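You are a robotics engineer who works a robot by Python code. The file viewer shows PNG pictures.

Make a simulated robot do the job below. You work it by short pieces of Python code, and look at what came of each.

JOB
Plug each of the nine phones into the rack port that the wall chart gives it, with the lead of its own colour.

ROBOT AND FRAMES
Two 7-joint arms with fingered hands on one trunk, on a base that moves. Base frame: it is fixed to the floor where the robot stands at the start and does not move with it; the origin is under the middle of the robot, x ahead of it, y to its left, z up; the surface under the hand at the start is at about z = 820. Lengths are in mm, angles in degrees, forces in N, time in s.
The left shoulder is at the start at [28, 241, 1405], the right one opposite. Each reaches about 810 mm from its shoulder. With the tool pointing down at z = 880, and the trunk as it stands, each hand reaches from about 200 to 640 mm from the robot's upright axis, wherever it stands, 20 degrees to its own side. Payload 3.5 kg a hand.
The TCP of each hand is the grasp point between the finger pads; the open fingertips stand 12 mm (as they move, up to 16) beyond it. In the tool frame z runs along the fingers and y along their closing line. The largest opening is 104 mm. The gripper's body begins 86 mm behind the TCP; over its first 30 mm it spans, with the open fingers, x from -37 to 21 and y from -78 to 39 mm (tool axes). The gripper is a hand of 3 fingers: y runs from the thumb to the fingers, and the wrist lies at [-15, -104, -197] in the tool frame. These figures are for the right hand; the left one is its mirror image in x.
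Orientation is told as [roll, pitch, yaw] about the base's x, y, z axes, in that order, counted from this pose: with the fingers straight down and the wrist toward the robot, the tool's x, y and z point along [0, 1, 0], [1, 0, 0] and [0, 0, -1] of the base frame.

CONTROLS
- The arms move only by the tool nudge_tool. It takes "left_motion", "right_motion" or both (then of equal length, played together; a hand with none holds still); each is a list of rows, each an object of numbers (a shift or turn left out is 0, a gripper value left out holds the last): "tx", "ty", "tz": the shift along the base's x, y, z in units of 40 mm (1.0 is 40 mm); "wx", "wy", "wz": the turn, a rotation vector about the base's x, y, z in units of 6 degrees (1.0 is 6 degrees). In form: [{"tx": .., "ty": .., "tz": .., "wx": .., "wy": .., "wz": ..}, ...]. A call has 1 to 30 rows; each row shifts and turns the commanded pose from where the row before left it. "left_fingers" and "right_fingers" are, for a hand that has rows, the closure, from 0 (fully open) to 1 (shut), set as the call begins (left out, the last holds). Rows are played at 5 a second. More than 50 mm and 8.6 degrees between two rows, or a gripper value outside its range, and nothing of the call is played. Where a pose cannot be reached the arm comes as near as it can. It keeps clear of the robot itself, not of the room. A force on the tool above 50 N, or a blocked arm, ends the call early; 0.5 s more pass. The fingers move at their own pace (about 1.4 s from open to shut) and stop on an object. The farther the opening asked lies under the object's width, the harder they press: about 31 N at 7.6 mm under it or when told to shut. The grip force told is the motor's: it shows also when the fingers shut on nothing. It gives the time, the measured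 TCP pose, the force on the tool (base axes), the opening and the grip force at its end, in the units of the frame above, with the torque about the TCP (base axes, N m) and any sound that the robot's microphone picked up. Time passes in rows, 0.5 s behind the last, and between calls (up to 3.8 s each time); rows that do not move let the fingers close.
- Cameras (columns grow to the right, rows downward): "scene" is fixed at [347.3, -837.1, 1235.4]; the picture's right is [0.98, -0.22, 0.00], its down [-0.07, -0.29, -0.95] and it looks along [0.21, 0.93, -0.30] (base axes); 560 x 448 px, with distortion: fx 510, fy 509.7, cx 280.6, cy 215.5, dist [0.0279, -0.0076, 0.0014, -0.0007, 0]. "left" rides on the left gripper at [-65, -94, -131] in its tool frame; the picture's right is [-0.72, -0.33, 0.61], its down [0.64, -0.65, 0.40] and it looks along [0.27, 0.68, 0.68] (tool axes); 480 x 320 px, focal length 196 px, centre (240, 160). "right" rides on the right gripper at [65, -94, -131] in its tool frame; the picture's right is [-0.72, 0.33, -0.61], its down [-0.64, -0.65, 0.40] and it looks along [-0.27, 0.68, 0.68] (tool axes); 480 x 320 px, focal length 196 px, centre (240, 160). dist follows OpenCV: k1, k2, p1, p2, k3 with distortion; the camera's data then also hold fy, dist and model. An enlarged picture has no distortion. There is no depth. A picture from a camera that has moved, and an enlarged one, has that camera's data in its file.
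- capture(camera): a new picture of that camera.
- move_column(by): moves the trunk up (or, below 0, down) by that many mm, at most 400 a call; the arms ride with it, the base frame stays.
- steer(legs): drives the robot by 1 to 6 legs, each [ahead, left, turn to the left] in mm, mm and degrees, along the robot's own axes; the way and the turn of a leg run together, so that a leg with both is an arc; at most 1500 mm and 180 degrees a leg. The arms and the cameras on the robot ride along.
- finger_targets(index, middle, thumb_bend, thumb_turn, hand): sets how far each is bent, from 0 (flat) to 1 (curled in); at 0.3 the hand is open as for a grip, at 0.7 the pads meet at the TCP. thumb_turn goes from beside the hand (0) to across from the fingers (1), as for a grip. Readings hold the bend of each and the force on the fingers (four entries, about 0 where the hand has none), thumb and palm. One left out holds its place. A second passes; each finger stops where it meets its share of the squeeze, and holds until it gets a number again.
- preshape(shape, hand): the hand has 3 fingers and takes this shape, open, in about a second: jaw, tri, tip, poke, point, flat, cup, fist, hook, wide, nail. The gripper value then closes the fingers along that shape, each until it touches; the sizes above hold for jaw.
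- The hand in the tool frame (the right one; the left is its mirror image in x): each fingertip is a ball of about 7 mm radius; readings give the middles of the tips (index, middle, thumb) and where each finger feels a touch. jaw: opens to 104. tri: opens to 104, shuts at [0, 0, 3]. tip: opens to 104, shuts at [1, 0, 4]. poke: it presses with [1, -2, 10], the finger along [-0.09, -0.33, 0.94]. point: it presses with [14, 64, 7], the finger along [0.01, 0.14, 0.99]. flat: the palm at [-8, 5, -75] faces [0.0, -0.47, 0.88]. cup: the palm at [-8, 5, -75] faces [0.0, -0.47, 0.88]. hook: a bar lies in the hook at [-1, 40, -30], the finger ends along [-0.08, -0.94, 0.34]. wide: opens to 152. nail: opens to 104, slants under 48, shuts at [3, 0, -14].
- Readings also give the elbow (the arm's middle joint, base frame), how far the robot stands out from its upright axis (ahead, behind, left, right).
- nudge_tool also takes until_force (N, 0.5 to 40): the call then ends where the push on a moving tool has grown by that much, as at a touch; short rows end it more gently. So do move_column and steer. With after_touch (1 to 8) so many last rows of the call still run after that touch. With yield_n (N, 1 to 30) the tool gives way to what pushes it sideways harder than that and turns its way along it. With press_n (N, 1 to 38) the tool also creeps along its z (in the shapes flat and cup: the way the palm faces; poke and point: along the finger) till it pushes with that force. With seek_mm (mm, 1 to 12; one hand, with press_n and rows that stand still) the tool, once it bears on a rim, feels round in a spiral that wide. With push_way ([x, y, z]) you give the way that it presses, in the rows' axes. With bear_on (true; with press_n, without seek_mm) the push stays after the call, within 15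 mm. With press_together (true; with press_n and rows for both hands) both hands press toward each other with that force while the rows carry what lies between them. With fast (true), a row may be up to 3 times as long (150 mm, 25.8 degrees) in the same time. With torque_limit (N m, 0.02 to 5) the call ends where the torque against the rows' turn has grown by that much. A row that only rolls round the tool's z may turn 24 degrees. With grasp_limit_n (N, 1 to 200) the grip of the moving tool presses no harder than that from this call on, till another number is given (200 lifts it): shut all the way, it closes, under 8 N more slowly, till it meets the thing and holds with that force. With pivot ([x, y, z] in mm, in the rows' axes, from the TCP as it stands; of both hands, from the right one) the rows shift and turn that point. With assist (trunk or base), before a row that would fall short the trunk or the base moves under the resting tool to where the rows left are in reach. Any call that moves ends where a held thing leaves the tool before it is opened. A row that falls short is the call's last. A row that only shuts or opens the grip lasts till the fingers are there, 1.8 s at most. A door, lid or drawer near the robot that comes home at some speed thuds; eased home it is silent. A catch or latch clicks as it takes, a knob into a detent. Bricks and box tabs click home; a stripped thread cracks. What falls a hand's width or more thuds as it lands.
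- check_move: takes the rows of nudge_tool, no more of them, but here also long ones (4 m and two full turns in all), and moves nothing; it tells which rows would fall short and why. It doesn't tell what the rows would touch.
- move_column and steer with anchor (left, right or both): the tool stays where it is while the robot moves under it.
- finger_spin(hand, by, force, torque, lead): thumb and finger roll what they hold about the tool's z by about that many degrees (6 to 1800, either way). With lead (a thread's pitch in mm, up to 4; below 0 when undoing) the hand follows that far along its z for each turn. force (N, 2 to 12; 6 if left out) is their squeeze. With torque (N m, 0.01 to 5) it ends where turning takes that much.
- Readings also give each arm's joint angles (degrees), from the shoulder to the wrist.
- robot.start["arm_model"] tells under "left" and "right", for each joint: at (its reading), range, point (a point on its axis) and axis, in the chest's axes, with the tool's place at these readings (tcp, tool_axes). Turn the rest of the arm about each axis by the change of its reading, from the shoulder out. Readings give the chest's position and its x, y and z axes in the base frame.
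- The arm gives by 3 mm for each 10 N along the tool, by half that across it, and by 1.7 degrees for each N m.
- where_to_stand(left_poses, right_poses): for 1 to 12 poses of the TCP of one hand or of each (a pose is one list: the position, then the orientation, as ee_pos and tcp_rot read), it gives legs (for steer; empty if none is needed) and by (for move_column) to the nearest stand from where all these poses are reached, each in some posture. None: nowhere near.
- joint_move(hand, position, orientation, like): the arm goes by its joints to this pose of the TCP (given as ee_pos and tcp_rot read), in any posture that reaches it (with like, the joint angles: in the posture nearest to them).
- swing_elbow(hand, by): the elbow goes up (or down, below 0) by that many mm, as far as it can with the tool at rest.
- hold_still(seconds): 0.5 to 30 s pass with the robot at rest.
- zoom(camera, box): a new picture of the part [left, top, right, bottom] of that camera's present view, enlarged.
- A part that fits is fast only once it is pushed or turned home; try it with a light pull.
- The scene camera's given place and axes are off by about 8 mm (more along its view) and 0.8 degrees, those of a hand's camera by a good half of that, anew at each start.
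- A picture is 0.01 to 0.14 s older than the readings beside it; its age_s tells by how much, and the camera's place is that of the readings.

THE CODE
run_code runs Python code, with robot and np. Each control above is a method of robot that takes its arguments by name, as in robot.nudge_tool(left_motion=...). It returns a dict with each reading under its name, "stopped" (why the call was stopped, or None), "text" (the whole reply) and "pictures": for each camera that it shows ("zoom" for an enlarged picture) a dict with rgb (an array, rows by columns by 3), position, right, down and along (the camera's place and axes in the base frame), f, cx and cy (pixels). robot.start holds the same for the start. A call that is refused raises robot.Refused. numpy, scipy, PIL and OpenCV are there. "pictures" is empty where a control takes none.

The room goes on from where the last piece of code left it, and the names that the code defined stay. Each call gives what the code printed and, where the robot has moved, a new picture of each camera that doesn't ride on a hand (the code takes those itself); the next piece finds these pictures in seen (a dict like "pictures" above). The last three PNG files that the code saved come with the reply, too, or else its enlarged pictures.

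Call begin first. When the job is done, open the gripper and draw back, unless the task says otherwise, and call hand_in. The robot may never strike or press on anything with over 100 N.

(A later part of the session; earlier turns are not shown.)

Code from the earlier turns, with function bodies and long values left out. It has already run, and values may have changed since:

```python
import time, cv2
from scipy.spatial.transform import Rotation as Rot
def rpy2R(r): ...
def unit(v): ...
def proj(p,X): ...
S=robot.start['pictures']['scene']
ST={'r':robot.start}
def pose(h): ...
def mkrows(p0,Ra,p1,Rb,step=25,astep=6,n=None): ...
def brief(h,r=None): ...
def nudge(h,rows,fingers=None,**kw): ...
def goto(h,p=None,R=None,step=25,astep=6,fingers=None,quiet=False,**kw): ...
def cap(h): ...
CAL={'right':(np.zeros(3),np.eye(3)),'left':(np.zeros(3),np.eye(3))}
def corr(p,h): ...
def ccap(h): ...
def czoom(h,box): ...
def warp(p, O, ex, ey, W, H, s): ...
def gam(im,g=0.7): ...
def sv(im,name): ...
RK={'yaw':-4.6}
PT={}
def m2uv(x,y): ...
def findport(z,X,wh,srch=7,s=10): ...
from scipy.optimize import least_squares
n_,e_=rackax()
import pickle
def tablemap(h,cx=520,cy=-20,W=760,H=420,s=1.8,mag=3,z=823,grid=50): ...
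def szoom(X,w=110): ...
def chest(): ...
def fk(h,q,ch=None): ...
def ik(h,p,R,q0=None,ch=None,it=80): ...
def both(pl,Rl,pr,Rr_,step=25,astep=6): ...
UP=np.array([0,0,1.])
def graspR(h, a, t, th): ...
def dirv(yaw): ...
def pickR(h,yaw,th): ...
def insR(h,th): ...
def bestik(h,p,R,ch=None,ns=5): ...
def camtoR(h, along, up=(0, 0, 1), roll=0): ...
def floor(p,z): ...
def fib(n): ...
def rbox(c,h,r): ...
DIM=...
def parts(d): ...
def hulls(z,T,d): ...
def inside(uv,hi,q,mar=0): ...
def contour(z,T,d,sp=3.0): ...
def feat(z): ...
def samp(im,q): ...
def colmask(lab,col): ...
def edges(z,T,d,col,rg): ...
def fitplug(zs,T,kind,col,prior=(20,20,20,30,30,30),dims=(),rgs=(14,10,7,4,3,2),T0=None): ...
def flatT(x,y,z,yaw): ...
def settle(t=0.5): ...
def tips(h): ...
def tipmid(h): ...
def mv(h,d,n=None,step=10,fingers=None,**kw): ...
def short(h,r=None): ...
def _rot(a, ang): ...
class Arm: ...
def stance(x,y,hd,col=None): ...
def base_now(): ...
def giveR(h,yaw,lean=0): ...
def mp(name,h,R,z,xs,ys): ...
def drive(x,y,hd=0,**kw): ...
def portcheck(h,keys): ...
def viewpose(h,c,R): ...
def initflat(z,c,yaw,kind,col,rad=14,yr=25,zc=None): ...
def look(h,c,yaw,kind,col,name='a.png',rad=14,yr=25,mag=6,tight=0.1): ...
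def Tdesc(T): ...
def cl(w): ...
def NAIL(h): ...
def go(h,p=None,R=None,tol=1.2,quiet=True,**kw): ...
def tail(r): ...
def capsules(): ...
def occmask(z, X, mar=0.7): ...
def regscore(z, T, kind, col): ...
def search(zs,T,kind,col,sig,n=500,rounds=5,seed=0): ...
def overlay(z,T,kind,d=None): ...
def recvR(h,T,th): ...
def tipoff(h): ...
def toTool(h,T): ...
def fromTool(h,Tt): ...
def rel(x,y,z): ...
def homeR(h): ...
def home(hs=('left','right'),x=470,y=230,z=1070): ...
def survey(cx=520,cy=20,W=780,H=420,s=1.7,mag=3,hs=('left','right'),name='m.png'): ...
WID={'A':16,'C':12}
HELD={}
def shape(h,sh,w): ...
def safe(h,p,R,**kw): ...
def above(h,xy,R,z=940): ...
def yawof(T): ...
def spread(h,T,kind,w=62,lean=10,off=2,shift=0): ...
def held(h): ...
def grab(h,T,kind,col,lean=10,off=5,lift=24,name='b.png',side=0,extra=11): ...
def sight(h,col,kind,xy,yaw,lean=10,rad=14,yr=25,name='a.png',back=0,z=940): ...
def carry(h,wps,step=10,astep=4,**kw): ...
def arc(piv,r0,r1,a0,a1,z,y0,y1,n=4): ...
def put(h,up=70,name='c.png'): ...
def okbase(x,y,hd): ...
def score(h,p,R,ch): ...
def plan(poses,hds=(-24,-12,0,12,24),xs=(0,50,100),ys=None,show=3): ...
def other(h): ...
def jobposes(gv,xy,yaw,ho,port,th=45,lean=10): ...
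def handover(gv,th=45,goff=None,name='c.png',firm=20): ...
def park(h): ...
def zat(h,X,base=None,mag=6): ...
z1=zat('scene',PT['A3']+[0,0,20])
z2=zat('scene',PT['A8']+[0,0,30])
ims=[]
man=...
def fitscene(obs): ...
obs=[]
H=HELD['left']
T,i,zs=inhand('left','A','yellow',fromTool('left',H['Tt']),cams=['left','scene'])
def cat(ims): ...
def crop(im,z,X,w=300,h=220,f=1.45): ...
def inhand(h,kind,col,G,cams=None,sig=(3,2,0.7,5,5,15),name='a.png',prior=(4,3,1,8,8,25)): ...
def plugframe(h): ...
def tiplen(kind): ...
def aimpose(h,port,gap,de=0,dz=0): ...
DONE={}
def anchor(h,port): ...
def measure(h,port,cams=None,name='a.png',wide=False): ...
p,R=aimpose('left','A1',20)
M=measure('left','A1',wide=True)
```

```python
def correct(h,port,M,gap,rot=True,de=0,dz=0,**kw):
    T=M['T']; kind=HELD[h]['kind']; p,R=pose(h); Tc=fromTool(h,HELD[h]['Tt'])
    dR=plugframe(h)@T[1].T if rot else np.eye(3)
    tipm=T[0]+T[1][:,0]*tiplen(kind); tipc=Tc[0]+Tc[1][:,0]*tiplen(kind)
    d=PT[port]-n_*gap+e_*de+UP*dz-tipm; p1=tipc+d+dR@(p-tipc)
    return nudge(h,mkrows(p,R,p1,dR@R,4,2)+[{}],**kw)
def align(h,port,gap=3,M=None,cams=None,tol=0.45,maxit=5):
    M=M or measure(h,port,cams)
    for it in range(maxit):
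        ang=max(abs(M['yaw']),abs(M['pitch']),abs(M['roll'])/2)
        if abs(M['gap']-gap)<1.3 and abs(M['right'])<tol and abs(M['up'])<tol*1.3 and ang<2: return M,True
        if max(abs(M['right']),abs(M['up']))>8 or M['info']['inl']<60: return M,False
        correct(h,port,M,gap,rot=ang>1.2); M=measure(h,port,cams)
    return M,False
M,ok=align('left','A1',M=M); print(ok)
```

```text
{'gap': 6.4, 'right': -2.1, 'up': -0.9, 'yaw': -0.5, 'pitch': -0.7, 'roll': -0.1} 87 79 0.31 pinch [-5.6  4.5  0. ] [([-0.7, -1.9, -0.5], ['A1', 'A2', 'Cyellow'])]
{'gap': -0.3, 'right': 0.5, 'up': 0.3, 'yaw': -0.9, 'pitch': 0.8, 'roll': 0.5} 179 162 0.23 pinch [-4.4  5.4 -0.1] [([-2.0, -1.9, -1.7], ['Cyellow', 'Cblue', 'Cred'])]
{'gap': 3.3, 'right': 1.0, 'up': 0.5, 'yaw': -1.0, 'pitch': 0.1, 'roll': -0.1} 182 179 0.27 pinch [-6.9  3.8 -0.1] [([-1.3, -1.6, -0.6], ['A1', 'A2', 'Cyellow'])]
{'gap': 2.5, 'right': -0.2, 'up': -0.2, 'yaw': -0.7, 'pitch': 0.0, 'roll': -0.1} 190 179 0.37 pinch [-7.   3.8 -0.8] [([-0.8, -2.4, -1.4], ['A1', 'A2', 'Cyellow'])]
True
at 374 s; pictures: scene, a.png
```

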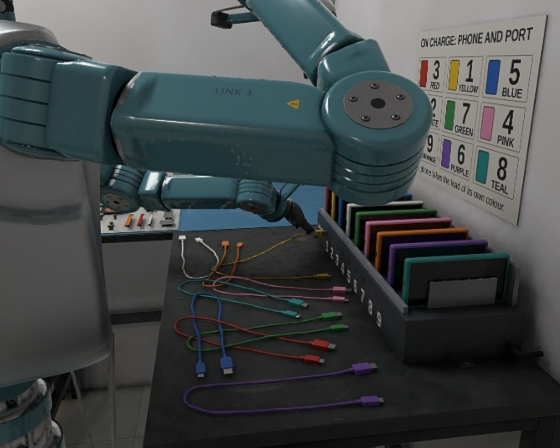

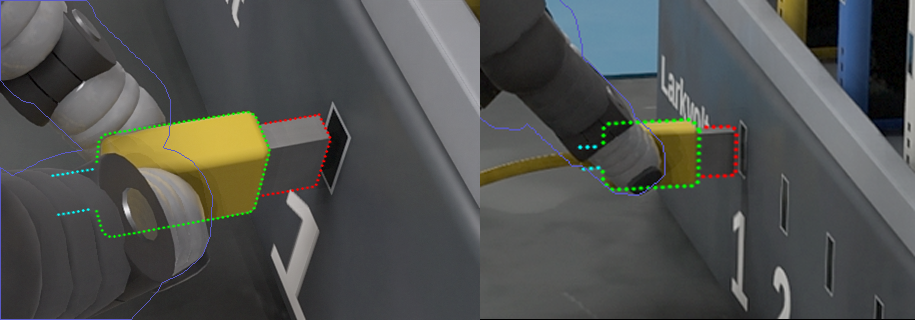

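```python
def extra(r):
    t=tail(r).strip(); return t
p0=pose('left')[0]; log=[]
for i in range(16):
    r=nudge('left',[dict(tx=n_[0]/40,ty=n_[1]/40),{},{}]); F=np.array(r['left_wrist_force']); d=pose('left')[0]-p0
    print(i+1,'adv',round(d@n_,1),'F n,e,z',np.round([F@n_,F@e_,F[2]],1),r['left_finger forces'][0],extra(r))
    if -F@n_>6: break
M=measure('left','A1',wide=True)
```

```text
1 adv 1.5 F n,e,z [-0.1  0.2  0.7] 19.5 : [[0.9106, 0.3924, -0.1297], [-0.3958, 0.9183, 0.0], [0.1191, 0.0513, 0.9916]]
2 adv 2.7 F n,e,z [ 0.5  0.1 -0.2] 19.4 : [[0.9106, 0.3924, -0.1297], [-0.3958, 0.9183, 0.0], [0.1191, 0.0513, 0.9916]]
3 adv 2.7 F n,e,z [-0.4  0.3 -0.2] 19.4 : [[0.9106, 0.3924, -0.1297], [-0.3958, 0.9183, 0.0], [0.1191, 0.0513, 0.9916]]
4 adv 3.4 F n,e,z [-0.4  0.8 -0.9] 19.3 : [[0.9106, 0.3925, -0.1296], [-0.3958, 0.9183, 0.0], [0.119, 0.0513, 0.9916]]
5 adv 5.2 F n,e,z [-1.9  0.4  0.1] 19.6 : [[0.9106, 0.3925, -0.1294], [-0.3958, 0.9183, -0.0001], [0.1188, 0.0513, 0.9916]]
6 adv 5.7 F n,e,z [-4.   0.8 -0.5] 19.8 : [[0.9106, 0.3925, -0.1293], [-0.3958, 0.9183, -0.0002], [0.1187, 0.0513, 0.9916]]
7 adv 6.1 F n,e,z [-4.5 -0.4 -0.2] 19.8 : [[0.9106, 0.3925, -0.1293], [-0.3958, 0.9183, -0.0002], [0.1187, 0.0514, 0.9916]]
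8 adv 6.2 F n,e,z [-5.8 -0.6  1.3] 20.2 : [[0.9106, 0.3925, -0.1292], [-0.3959, 0.9183, -0.0003], [0.1186, 0.0514, 0.9916]]
9 adv 6.5 F n,e,z [-5.4 -0.1 -0.2] 20.2 : [[0.9106, 0.3924, -0.1293], [-0.3958, 0.9183, -0.0002], [0.1186, 0.0514, 0.9916]]
10 adv 7.6 F n,e,z [-6.6 -0.7  0.9] 20.5 : [[0.9106, 0.3925, -0.1291], [-0.3959, 0.9183, -0.0003], [0.1184, 0.0514, 0.9916]]
{'gap': -4.0, 'right': 0.3, 'up': 0.2, 'yaw': -1.6, 'pitch': -1.1, 'roll': 1.3} 131 128 0.24 pinch [-5.6  4.4  0.2] [([-0.8, -1.3, -1.5], ['A2', 'Cyellow', 'Cblue'])]
at 381 s; pictures: scene, a.png
```

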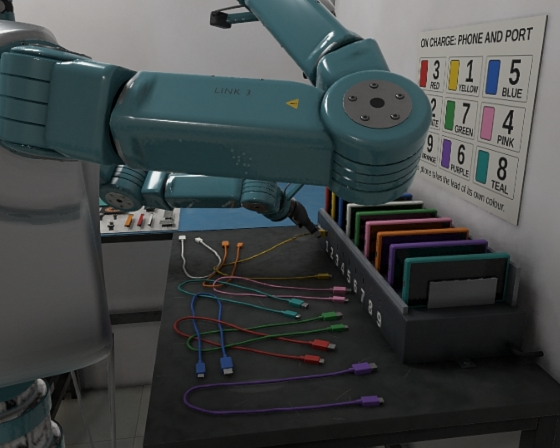

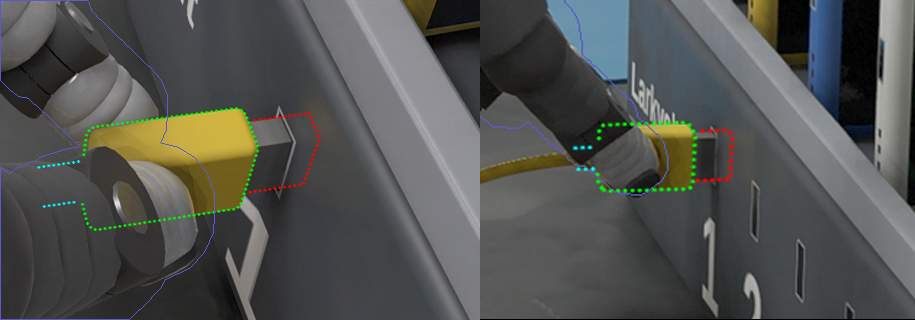

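```python
def tail(r):
    ls=r['text'].split('\n'); i=[k for k,l in enumerate(ls) if l.startswith('chest axes')]
    return ' | '.join(ls[i[0]+1:]) if i else r['text']
for i in range(14):
    r=nudge('left',[dict(tx=n_[0]/40,ty=n_[1]/40),{},{}]); F=np.array(r['left_wrist_force']); d=pose('left')[0]-p0
    print(i+11,'adv',round(d@n_,1),'F n,e,z',np.round([F@n_,F@e_,F[2]],1),r['left_finger forces'][0],tail(r))
    if -F@n_>13: break
M=measure('left','A1',wide=True)
```

```text
11 adv 7.0 F n,e,z [-9.8  0.1  0.8] 20.4 
12 adv 7.5 F n,e,z [-10.   -0.2   0.9] 20.2 
13 adv 7.3 F n,e,z [-10.   -0.5   1.9] 20.4 
14 adv 8.4 F n,e,z [-12.2   0.5   2. ] 20.4 
15 adv 9.3 F n,e,z [-14.3  -0.6   0.1] 20.8 
{'gap': -5.7, 'right': 0.2, 'up': 0.0, 'yaw': -4.2, 'pitch': 0.3, 'roll': 0.6} 130 122 0.21 pinch [-6.5  3.3 -0.3] [([-0.6, -1.5, -1.3], ['A2', 'Cyellow', 'Cblue'])]
at 384 s; pictures: scene, a.png
```

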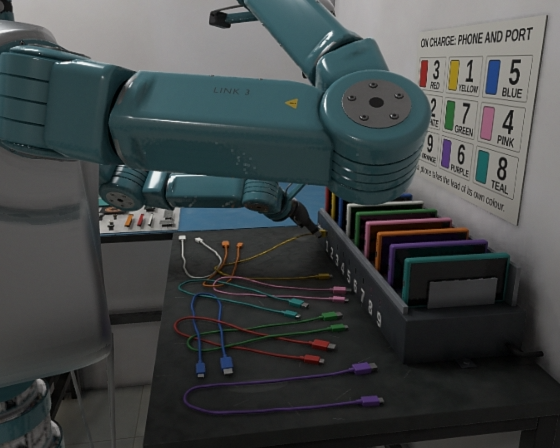

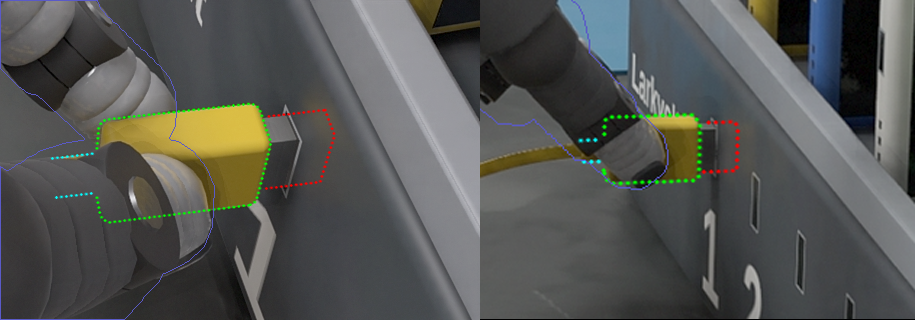

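```python
def force(h,t=1.0):
    r=settle(t); F=np.array(r[h+'_wrist_force']); return np.array([F@n_,F@e_,F[2]])
print(force('left'),ST['r']['left_torque'])
for i in range(4):
    mv('left',-n_*2,n=2); F=force('left'); print(i,np.round(F,1),ST['r']['left_torque']); M=measure('left','A1',wide=True)
    if F[0]>1.5: break
```

```text
[-14.208  -0.736   1.4  ] [-0.01, 0.01, 0.02]
0 [-8.5 -0.6  1.2] [0.0, 0.0, -0.05]
{'gap': -5.8, 'right': 0.5, 'up': 0.1, 'yaw': -3.9, 'pitch': 0.8, 'roll': 0.5} 138 129 0.28 pinch [-6.5  4.1 -1.6] [([-0.4, -3.0, -1.5], ['A2', 'Cyellow', 'Cblue'])]
1 [-5.8 -0.5 -0.2] [0.04, 0.05, 0.02]
{'gap': -5.8, 'right': 0.4, 'up': 0.2, 'yaw': -3.0, 'pitch': 0.3, 'roll': 0.3} 132 129 0.28 pinch [-6.9  3.5 -1.4] [([-0.4, -3.0, -1.5], ['A2', 'Cyellow', 'Cblue'])]
2 [-4.3 -0.6 -0.2] [-0.02, 0.03, 0.05]
{'gap': -5.8, 'right': 0.6, 'up': 0.4, 'yaw': -2.0, 'pitch': -0.5, 'roll': -0.0} 123 114 0.37 pinch [-3.3  2.4 -0.2] [([-2.6, -1.1, 0.1], ['Cyellow', 'Cblue', 'Cred'])]
3 [1.1 1.4 0.5] [-0.05, 0.05, -0.04]
{'gap': -5.7, 'right': 0.5, 'up': 0.3, 'yaw': -1.6, 'pitch': -0.6, 'roll': -0.9} 136 124 0.25 pinch [-6.9  4.  -0.6] [([-0.5, -1.6, -0.6], ['A2', 'Cyellow', 'Cblue'])]
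at 392 s; pictures: scene, a.png
```

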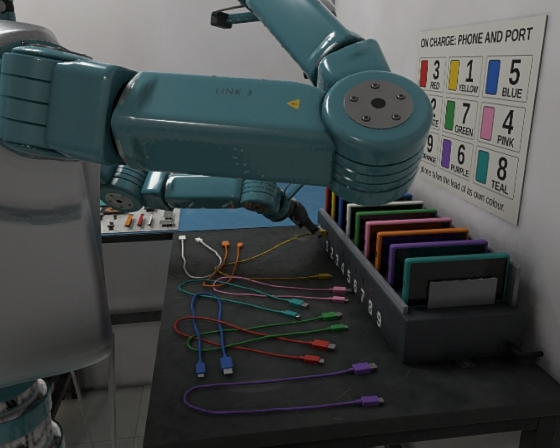

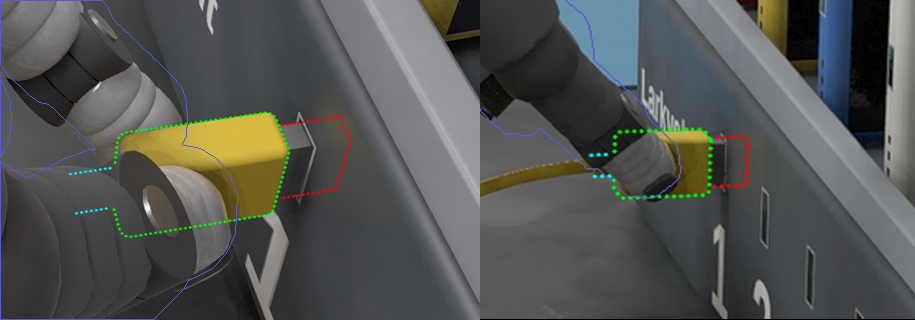

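```python
nudge('left',[{}]*3,1.0,grasp_limit_n=28); short('left')
for i in range(7):
    de=np.clip(-M['yaw']*0.2,-0.7,0.7)
    r=mv('left',n_*2+e_*de,n=2); t=tail(r); F=force('left',0.6); print(i,np.round(F,1),t); M=measure('left','A1',wide=True)
    if F[0]<-19 or M['gap']<-9.5: break
```

```text
left [674.3, 200.9, 872.8] F [-0.4, -0.9, -1.1] T [0.02, -0.01, 0.0] w 0.9 gf 27.9 ff [26.6, 0.0, 0.0, 0.0, 27.5, 0.0] tips [-1.0, 7.2, 3.2] [-0.5, -9.6, 3.1] touch [[-0.8, 3.2, 3.6], None, [-1.6, -5.1, 3.0]] stop None []
0 [-2.4 -0.3  0.7] 
{'gap': -5.7, 'right': 0.4, 'up': 0.3, 'yaw': -1.5, 'pitch': -0.2, 'roll': -1.0} 134 125 0.26 pinch [-6.3  4.5 -0.7] [([-0.5, -1.7, -0.6], ['A2', 'Cyellow', 'Cblue'])]
1 [-4.1 -0.9  1. ] 
{'gap': -5.7, 'right': 0.4, 'up': 0.3, 'yaw': -1.4, 'pitch': -0.3, 'roll': -0.8} 130 120 0.28 pinch [-5.7  5.1 -0.4] [([-0.9, -1.5, -1.3], ['A2', 'Cyellow', 'Cblue'])]
2 [-10.3  -0.5   0.2] 
{'gap': -5.9, 'right': 0.2, 'up': 0.1, 'yaw': -2.2, 'pitch': -1.3, 'roll': -0.5} 137 127 0.24 pinch [-7.4  3.6 -0.7] [([-0.4, -1.7, -0.4], ['A2', 'Cyellow', 'Cblue'])]
3 [-13.3  -0.1   1.2] 
{'gap': -6.0, 'right': 0.3, 'up': 0.2, 'yaw': -2.8, 'pitch': -0.5, 'roll': -0.1} 140 131 0.3 pinch [-7.4  4.3 -0.5] [([-0.3, -1.8, -0.4], ['A2', 'Cyellow', 'Cblue'])]
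4 [-10.6  -1.4   2.1] heard: snap
{'gap': -9.6, 'right': 0.5, 'up': 0.3, 'yaw': -1.5, 'pitch': 0.7, 'roll': -0.2} 118 116 0.21 pinch [-7.   5.3 -0.4] [([-0.3, -1.8, -1.7], ['A2', 'Cyellow', 'Cblue'])]
at 399 s; pictures: scene, a.png
```

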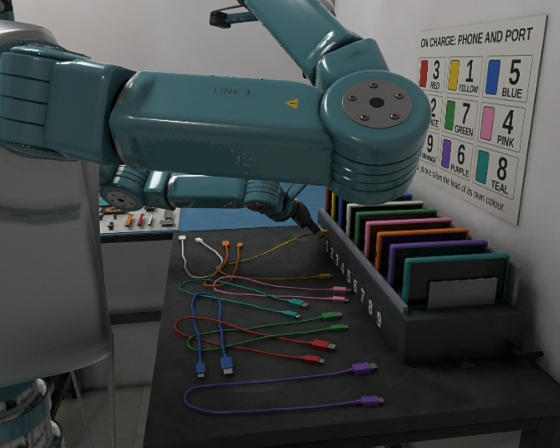

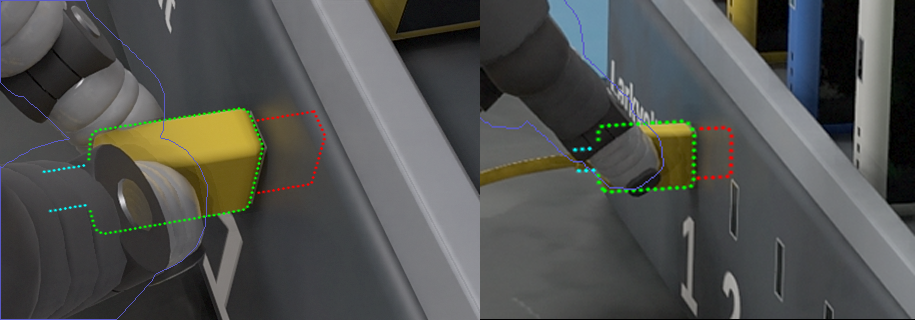

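```python
def unload(h,pull=3.0):
    for i in range(8):
        F=force(h,0.6)
        if F[0]>=pull-0.8: break
        mv(h,-n_*min(4,(pull-F[0])/2.2),n=2)
    return F
def letgo(h,port,name='b.png'):
    H=HELD[h]; F=unload(h); M=measure(h,port,wide=True,name=None); print('light pull',np.round(F,1))
    mv(h,n_*F[0]/2.0,n=1); nudge(h,[{}]*4,cl(19)); short(h)
    R=pose(h)[1]; r=mv(h,-R[:,2]*30,step=6,until_force=4)
    if r['stopped']: print(r['stopped']); raise RuntimeError('retreat')
    X=PT[port]-n_*10; zs=[zat(h,X,mag=4),zat('scene',X)]
    sv(cat([gam(zs[0]['rgb']),crop(gam(zs[1]['rgb'],0.6),zs[1],X)]),name)
    mv(h,-R[:,2]*40+[0,0,25],step=12); short(h); DONE[port]=H['col']; HELD.pop(h)
letgo('left','A1')
```

```text
{'gap': -9.8, 'right': 0.2, 'up': 0.3, 'yaw': 1.4, 'pitch': 0.5, 'roll': -1.6} 116 110 0.23 pinch [-7.7  3.1 -0.2] [([-0.9, -2.1, -0.6], ['A2', 'Cyellow', 'Cblue'])]
light pull [ 2.9 -1.9  0.3]
left [676.6, 198.1, 871.1] F [0.2, 0.3, 0.4] T [-0.02, -0.03, 0.0] w 20.4 gf 0.1 ff [0.0, 0.0, 0.0, 0.0, 0.1, 0.0] tips [-0.3, 15.7, 4.2] [0.0, -16.7, 3.3] touch None stop None []
left [627.4, 200.0, 944.7] F [-0.1, 0.3, 0.1] T [0.04, -0.01, 0.02] w 20.4 gf 0.0 ff [0.0, 0.1, 0.0, 0.1, 0.0, 0.0] tips [-0.3, 15.7, 4.2] [0.0, -16.7, 3.3] touch None stop None []
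at 407 s; pictures: scene, b.png
```

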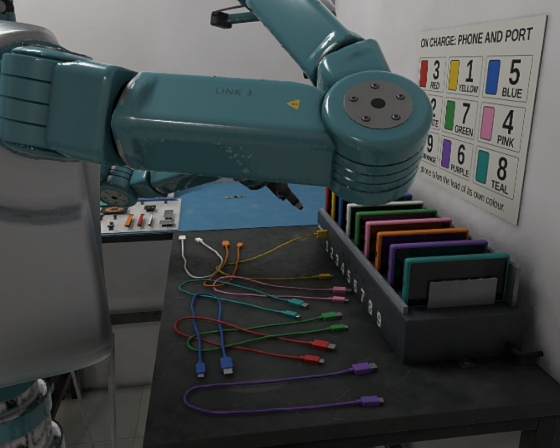

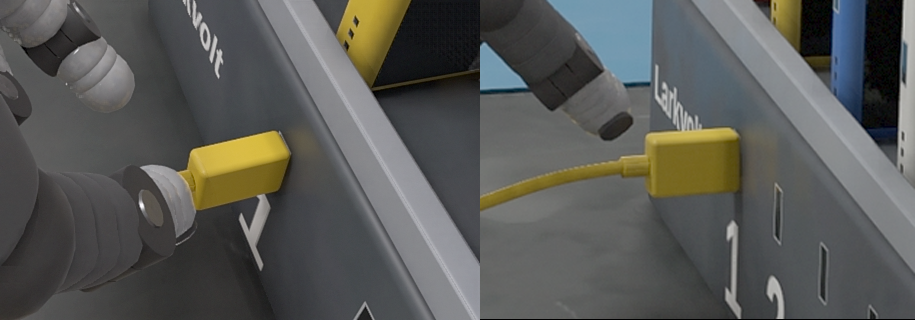

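```python
def grid(im,cx,cy,W,H,s):
    for y in range(int(np.ceil((cy-W/2)/50))*50,int(cy+W/2),50):
        u=int((cy+W/2-y)*s); cv2.line(im,(u,0),(u,8),(255,255,0),1); cv2.putText(im,str(y),(u-12,20),0,0.4,(255,255,0))
        for x in range(int(np.ceil((cx-H/2)/50))*50,int(cx+H/2),50): cv2.circle(im,(u,int((cx+H/2-x)*s)),1,(255,255,0),-1)
    for x in range(int(np.ceil((cx-H/2)/50))*50,int(cx+H/2),50):
        v=int((cx+H/2-x)*s); cv2.line(im,(0,v),(8,v),(255,255,0),1); cv2.putText(im,str(x),(10,v+4),0,0.4,(255,255,0))
    return im
def smap(cx=510,cy=40,W=800,H=420,s=1.5,name='m.png'):
    O=[cx,cy,822.]; out=np.zeros((int(H*s),int(W*s),3),np.uint8)
    for box in ([130,290,330,448],[260,290,460,448],[150,215,270,311],[255,215,375,311]):
        z=czoom('scene',box); im,m=warp(z,O,[0,-1,0],[-1,0,0],W,H,s); out[m]=im[m]
    sv(grid(gam(out,0.65),cx,cy,W,H,s),name)
smap()
```

```text
at 407 s; pictures: m.png
```

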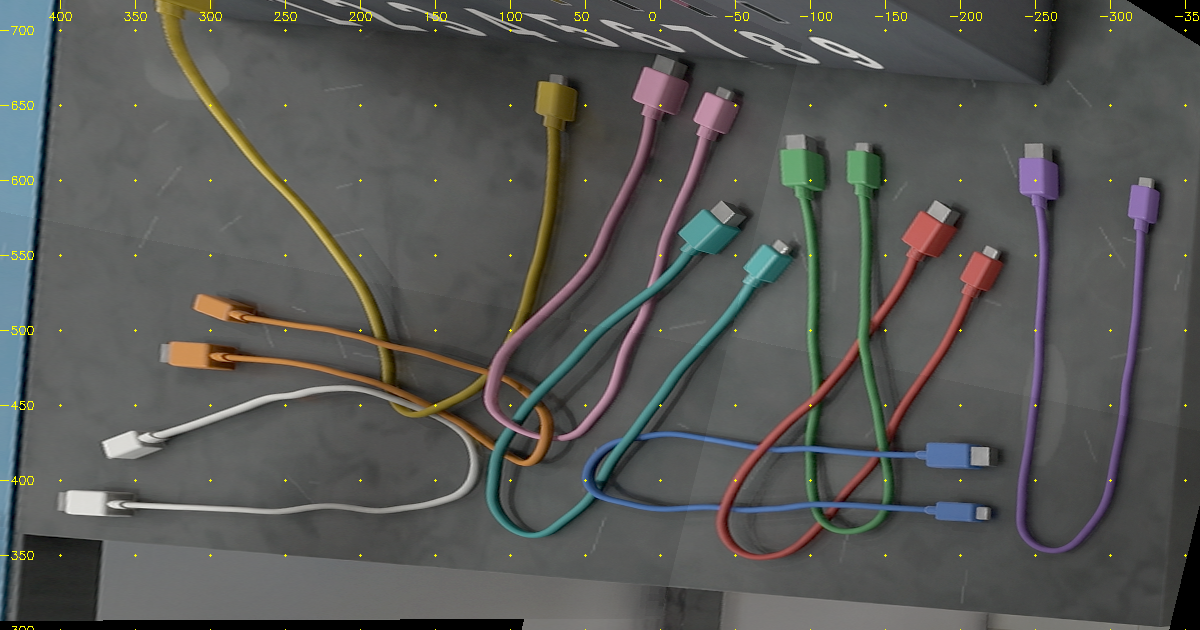

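```python
def gp(h,xy,yaw,z=827,lean=10):
    R=giveR(h,yaw,lean); return (h,np.array([xy[0],xy[1],z],float)+dirv(yaw)*5-R@NAIL(h),R)
home()
st=plan([gp('right',(604,-137),0),gp('right',(556,-250),-38),gp('right',(563,-182),-33),gp('right',(520,0),10,900),gp('right',(425,200),45)],hds=(0,12,24,36))
b=base_now(); print([round(score(h,p,R,chest())) for h,p,R in [gp('right',(604,-137),0),gp('right',(556,-250),-38),gp('right',(563,-182),-33),gp('right',(520,0),10,900),gp('right',(425,200),45)]])
```

```text
(np.float64(35.9), 0, 100, 12, [57.0, 59.0, 55.0, 49.0, 41.0])
(np.float64(35.7), 0, 125, 12, [52.0, 63.0, 58.0, 49.0, 45.0])
(np.float64(34.0), 0, 0, 24, [64.0, 40.0, 39.0, 40.0, 41.0])
[39, 15, 18, 29, 20]
at 411 s; pictures: scene
```

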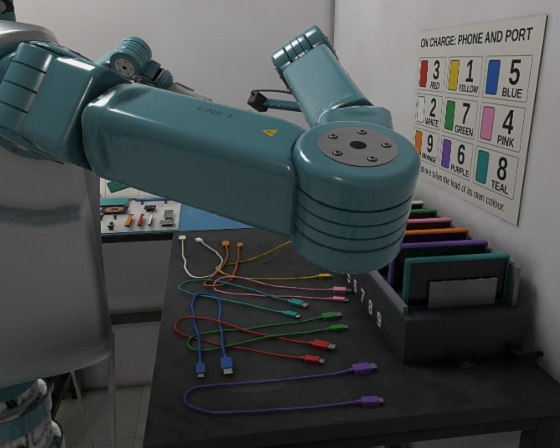

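```python
drive(10,20,20)
T,ok=sight('right','green','C',(604,-137),0,back=10,z=980)
if ok:
    spread('right',T,'C',w=58); T,ok=sight('right','green','C',T[0],yawof(T),back=10)
if ok and grab('right',T,'C','green'):
    if carry('right',arc((415,-150),186,180,4,-35,862,0,-38,n=3)):
        carry('right',[(563,-250,845,-38)]); put('right',up=60)
        T,ok=sight('right','red','A',(563,-182),-33)
```

```text
base [ 8.233 19.073 20.274] [2.4, 21.5, 20.5] [529.0, 240.0, 571.0, 575.0]
green C {'c': [607.9, -137.0, 822.5], 'yaw': 0.1, 'pitch_up': -0.4, 'roll': -0.0} 179 179 0.12
spread at z 830.3
green C {'c': [605.9, -138.7, 822.5], 'yaw': 0.4, 'pitch_up': -1.0, 'roll': -0.6} 183 180 0.28
tips at z 827.7 [[6.0, 15.2, -6.7], None, None] w 8.6
right [614.2, -139.8, 838.4] F [-0.1, 0.2, -0.5] T [-0.02, 0.01, 0.0] w 8.2 gf 3.3 ff [2.6, 0.1, 0.0, 0.0, 2.5, 0.0] tips [2.7, 10.3, -13.6] [1.8, -12.6, -15.2] touch [[1.7, 4.5, -11.9], None, [2.8, -7.2, -13.6]] stop None []
right [572.2, -258.5, 850.4] F [0.0, -0.3, 0.2] T [0.01, 0.0, -0.03] w 8.3 gf 3.0 ff [2.6, 0.1, 0.0, 0.0, 2.5, 0.0] tips [2.7, 10.3, -13.6] [1.8, -12.6, -15.2] touch [[2.2, 5.4, -11.5], None, [2.5, -6.5, -12.7]] stop None []
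right [570.6, -252.1, 834.8] F [0.0, -0.6, 0.4] T [-0.01, -0.01, 0.03] w 8.3 gf 3.0 ff [2.5, 0.0, 0.0, 0.1, 2.5, 0.0] tips [2.7, 10.3, -13.6] [1.8, -12.6, -15.2] touch [[2.4, 4.5, -12.6], None, [2.8, -6.9, -13.0]] stop None []
put at [ 567.7 -252.7  829.4]
red A {'c': [562.0, -183.7, 823.0], 'yaw': -32.9, 'pitch_up': -0.6, 'roll': -1.0} 237 215 0.28
at 456 s; pictures: scene, b.png, c.png, a.png
```

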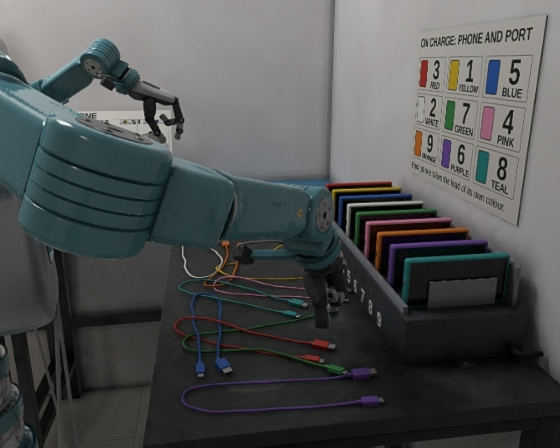

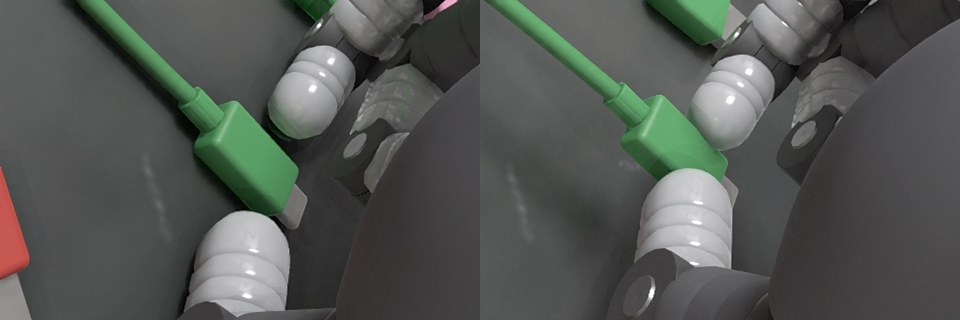

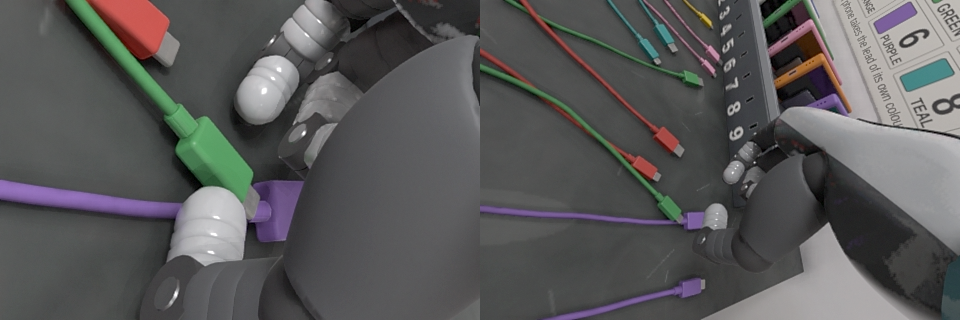

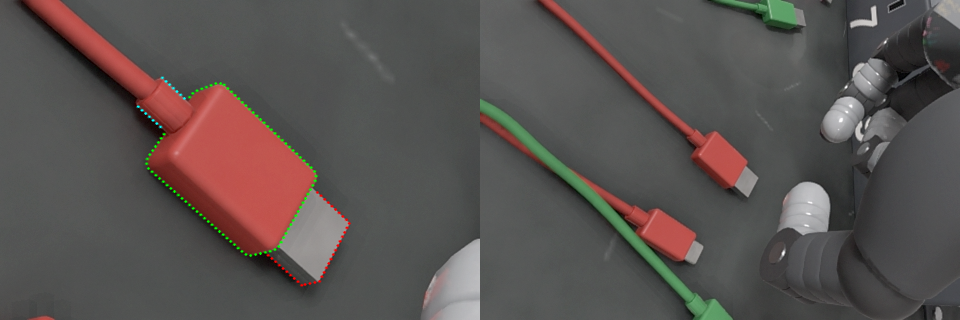

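```python
spread('right',T,'A',w=70); T,ok=sight('right','red','A',T[0],yawof(T))
if ok and grab('right',T,'A','red'):
    ok=carry('right',arc((347,-72),238,245,-27,30,890,-33,15,n=3)) and carry('right',arc((347,-72),245,272,30,76,885,15,52,n=3))
    smap()
```

```text
spread at z 828.4
red A {'c': [564.4, -181.7, 823.0], 'yaw': -33.5, 'pitch_up': 0.2, 'roll': -0.1} 234 234 0.12
tips at z 828.3 [[5.1, 15.6, -7.6], None, None] w 12.4
right [573.2, -186.7, 837.7] F [0.0, 0.5, 0.3] T [-0.01, 0.03, -0.03] w 11.8 gf 2.9 ff [3.1, 0.0, 0.1, 0.1, 2.9, 0.1] tips [2.4, 12.8, -13.9] [2.7, -14.8, -15.2] touch [[2.7, 6.7, -13.8], None, [3.2, -8.7, -15.0]] stop None []
right [567.5, 53.6, 879.7] F [-1.3, 0.6, -0.7] T [-0.03, 0.03, -0.03] w 11.7 gf 3.2 ff [3.1, 0.1, 0.0, 0.1, 3.2, 0.0] tips [2.4, 12.8, -13.9] [2.7, -14.8, -15.2] touch [[2.8, 8.0, -12.8], None, [2.7, -8.4, -15.4]] stop None []
right [419.2, 201.6, 875.0] F [0.0, -1.1, -0.1] T [0.01, -0.01, -0.01] w 11.7 gf 2.8 ff [3.0, 0.0, 0.1, 0.0, 3.1, 0.0] tips [2.4, 12.8, -13.9] [2.2, -15.1, -15.6] touch [[3.4, 7.7, -14.0], None, [2.8, -7.9, -15.2]] stop None []
at 492 s; pictures: scene, a.png, b.png, m.png
```

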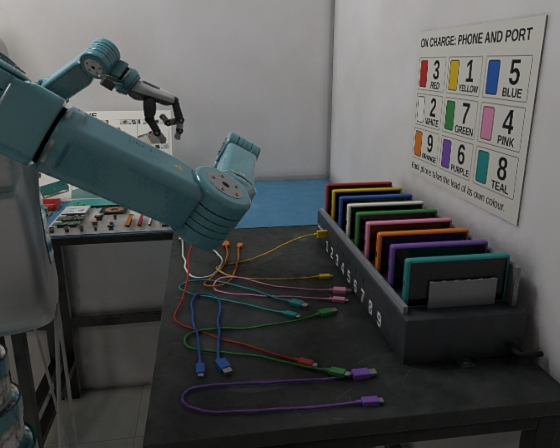

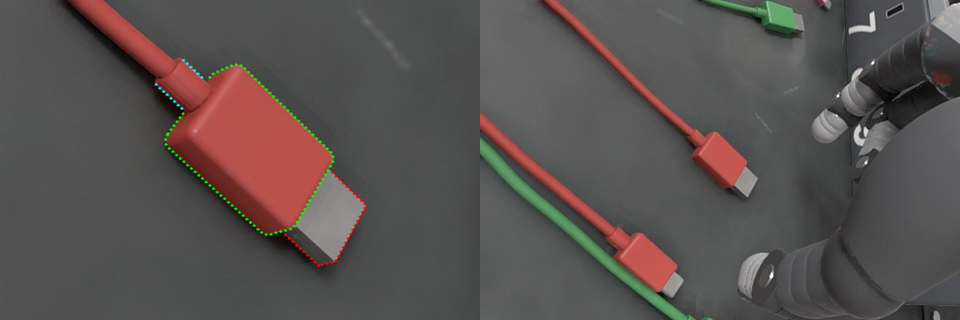

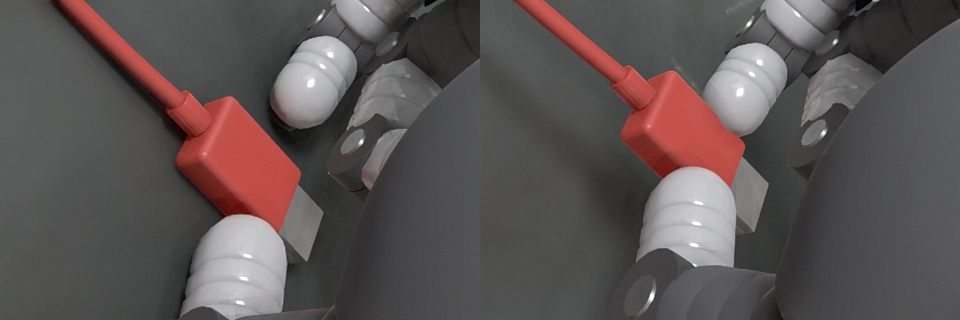

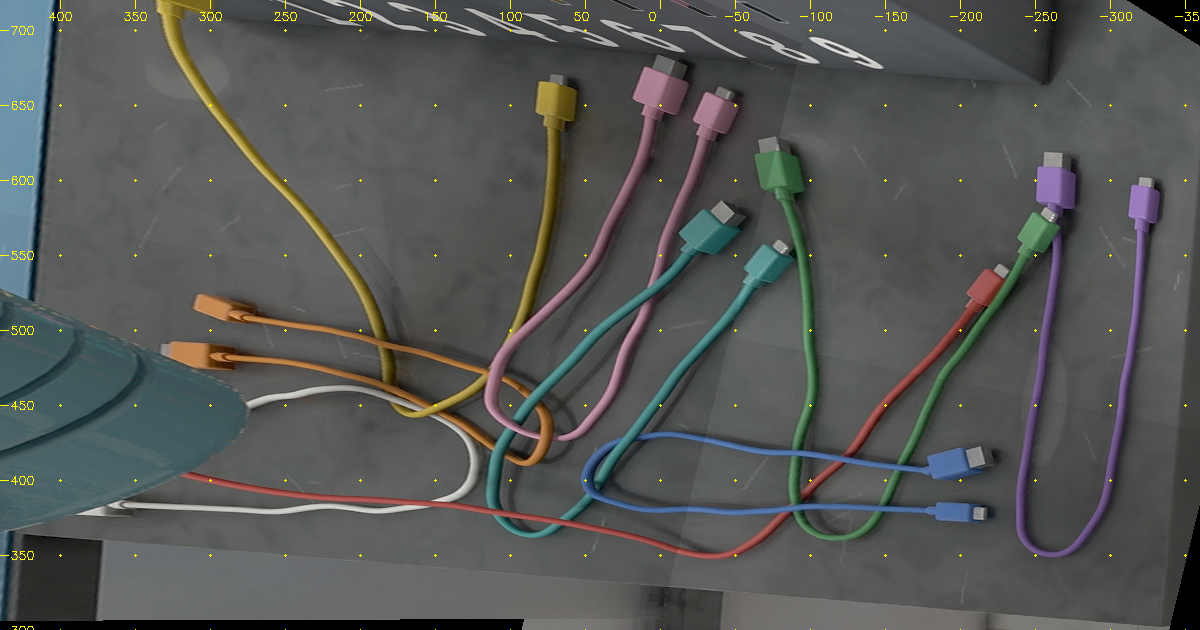

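```python
carry('right',[(416,212,848,55)]); put('right',up=60)
print([round(score(h,p,R,chest())) for h,p,R in [gp('right',(543,-76),-45),gp('right',(400,-130),-88),gp('right',(400,-130),-88,880)]])
st=plan([gp('right',(543,-76),-45),gp('right',(400,-130),-88),gp('right',(400,-130),-88,880)],hds=(-24,-12,0,12),xs=(-60,0,50))
```

```text
right [418.5, 219.2, 836.7] F [-0.3, -0.1, 0.5] T [-0.01, 0.01, -0.01] w 11.7 gf 2.8 ff [3.1, 0.1, 0.0, 0.0, 3.2, 0.1] tips [2.4, 12.8, -13.9] [2.2, -15.1, -15.6] touch [[3.2, 8.2, -13.8], None, [2.9, -8.2, -14.9]] stop None []
put at [418.7 215.4 829.2]
[31, 3, -5]
(np.float64(29.7), -60, 75, -12, [33.0, 38.0, 32.0])
(np.float64(29.7), -60, -75, 0, [33.0, 32.0, 31.0])
(np.float64(28.9), -60, 100, -12, [36.0, 38.0, 32.0])
at 501 s; pictures: scene, c.png
```

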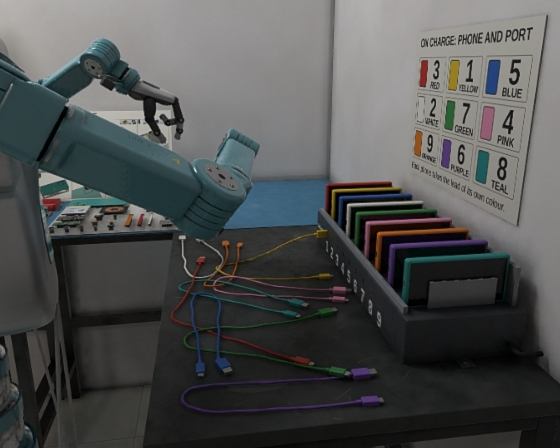

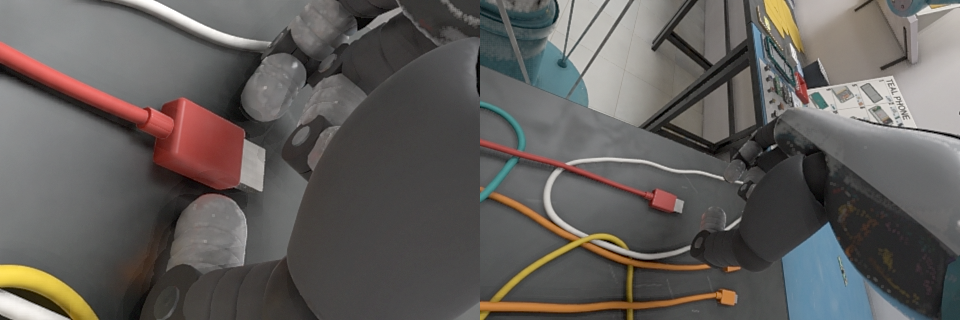

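```python
home(); drive(-45,-70,0)
T,ok=sight('right','teal','C',(543,-76),-45)
if ok:
    spread('right',T,'C',w=72); T,ok=sight('right','teal','C',T[0],yawof(T))
```

```text
base [-41.697 -69.527  -0.638] [-42.9, -67.4, -0.8] [527.0, 240.0, 572.0, 567.0]
teal C {'c': [543.9, -75.2, 822.5], 'yaw': -38.8, 'pitch_up': -1.0, 'roll': -0.5} 179 175 0.39
spread at z 829.1
teal C {'c': [543.5, -74.5, 822.5], 'yaw': -38.8, 'pitch_up': -1.2, 'roll': -1.1} 187 177 0.48
at 525 s; pictures: scene, a.png
```

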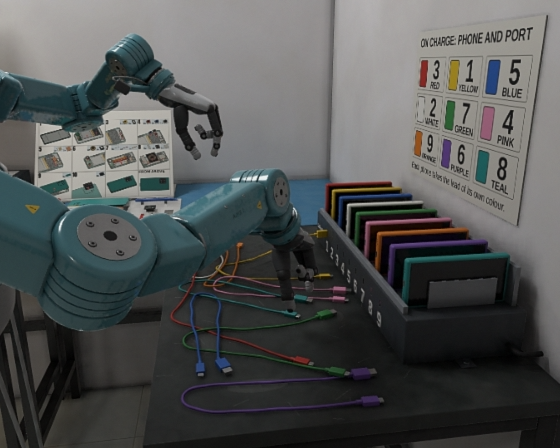

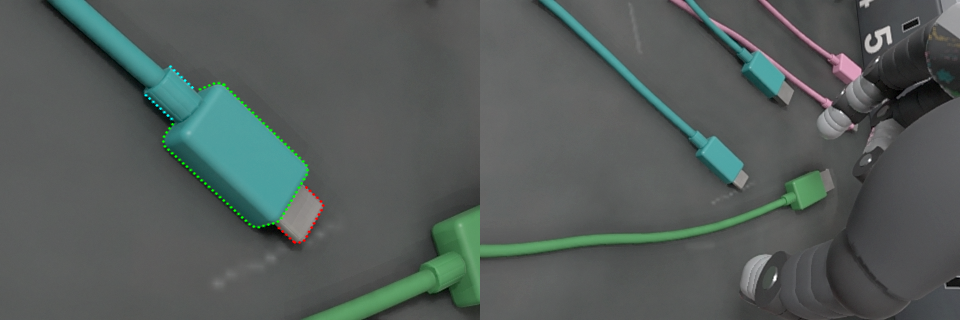

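```python
if grab('right',T,'C','teal'):
    ok=carry('right',arc((398,38),180,176,-38,-90,866,-39,-90,n=4))
    smap()
```

```text
tips at z 828.1 [[6.5, 14.9, -7.7], None, None] w 9.7
right [549.3, -81.5, 836.3] F [-0.5, 0.3, 0.7] T [-0.01, -0.02, -0.02] w 7.1 gf 3.1 ff [2.5, 0.0, 0.0, 0.0, 2.4, 0.1] tips [2.6, 9.9, -13.1] [1.9, -13.1, -14.6] touch [[2.6, 5.2, -11.9], None, [2.7, -6.9, -13.2]] stop None []
right [400.7, -147.1, 855.9] F [-0.5, 0.4, -0.6] T [-0.02, 0.02, 0.0] w 7.0 gf 3.3 ff [2.3, 0.0, 0.1, 0.0, 2.2, 0.0] tips [2.6, 9.9, -13.1] [2.4, -13.2, -15.1] touch [[2.4, 4.3, -11.9], None, [3.3, -7.9, -11.8]] stop None []
at 541 s; pictures: scene, b.png, m.png
```

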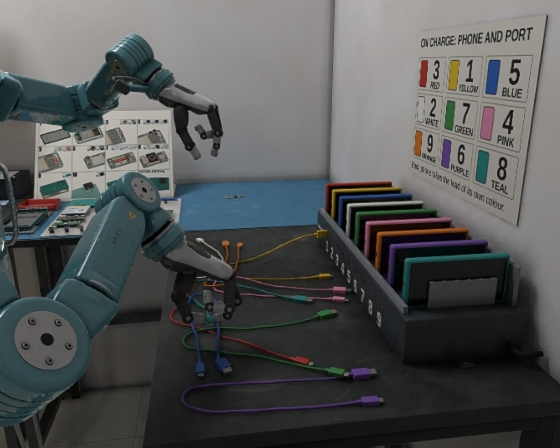

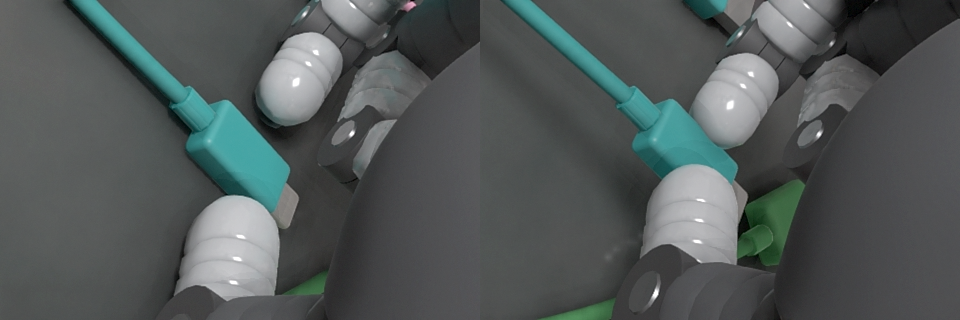

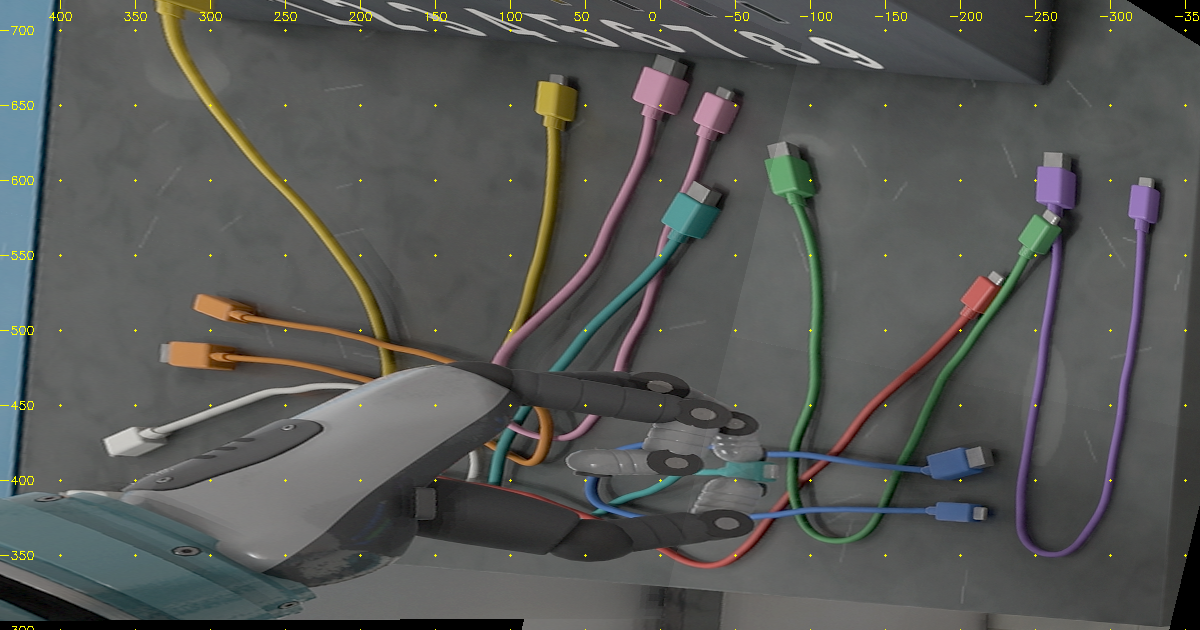

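```python
def put(h,up=70,name='c.png',z0=838):
    m=tipmid(h)
    if m[2]>z0: mv(h,[0,0,z0-m[2]],step=8)
    r=mv(h,[0,0,827-z0],n=int((z0-827)/1.4),until_force=2); c=tipmid(h)
    nudge(h,[{}]*4,cl(WID[HELD[h]['kind']]+13)); z1=zat(h,c,mag=3)
    mv(h,[0,0,20],step=10); mv(h,[0,0,up-20],step=25); print('put at',np.round(c,1)); sv(gam(np.hstack([z1['rgb'],cap(h)['rgb']])),name); HELD.pop(h)
carry('right',[(396,-139,850,-90)]); put('right',up=50,z0=845)
goto('right',[480,-200,1000],rpy2R([0,0,10]),quiet=True); home(); smap()
```

```text
right [397.3, -148.8, 841.3] F [-0.1, -0.2, -0.1] T [-0.02, 0.0, 0.03] w 7.0 gf 3.2 ff [2.3, 0.1, 0.0, 0.1, 2.3, 0.0] tips [2.6, 9.9, -13.1] [2.4, -13.2, -15.1] touch [[3.0, 4.4, -11.8], None, [2.7, -8.0, -12.4]] stop None []
put at [ 395.  -142.2  831.8]
at 553 s; pictures: scene, c.png, m.png
```

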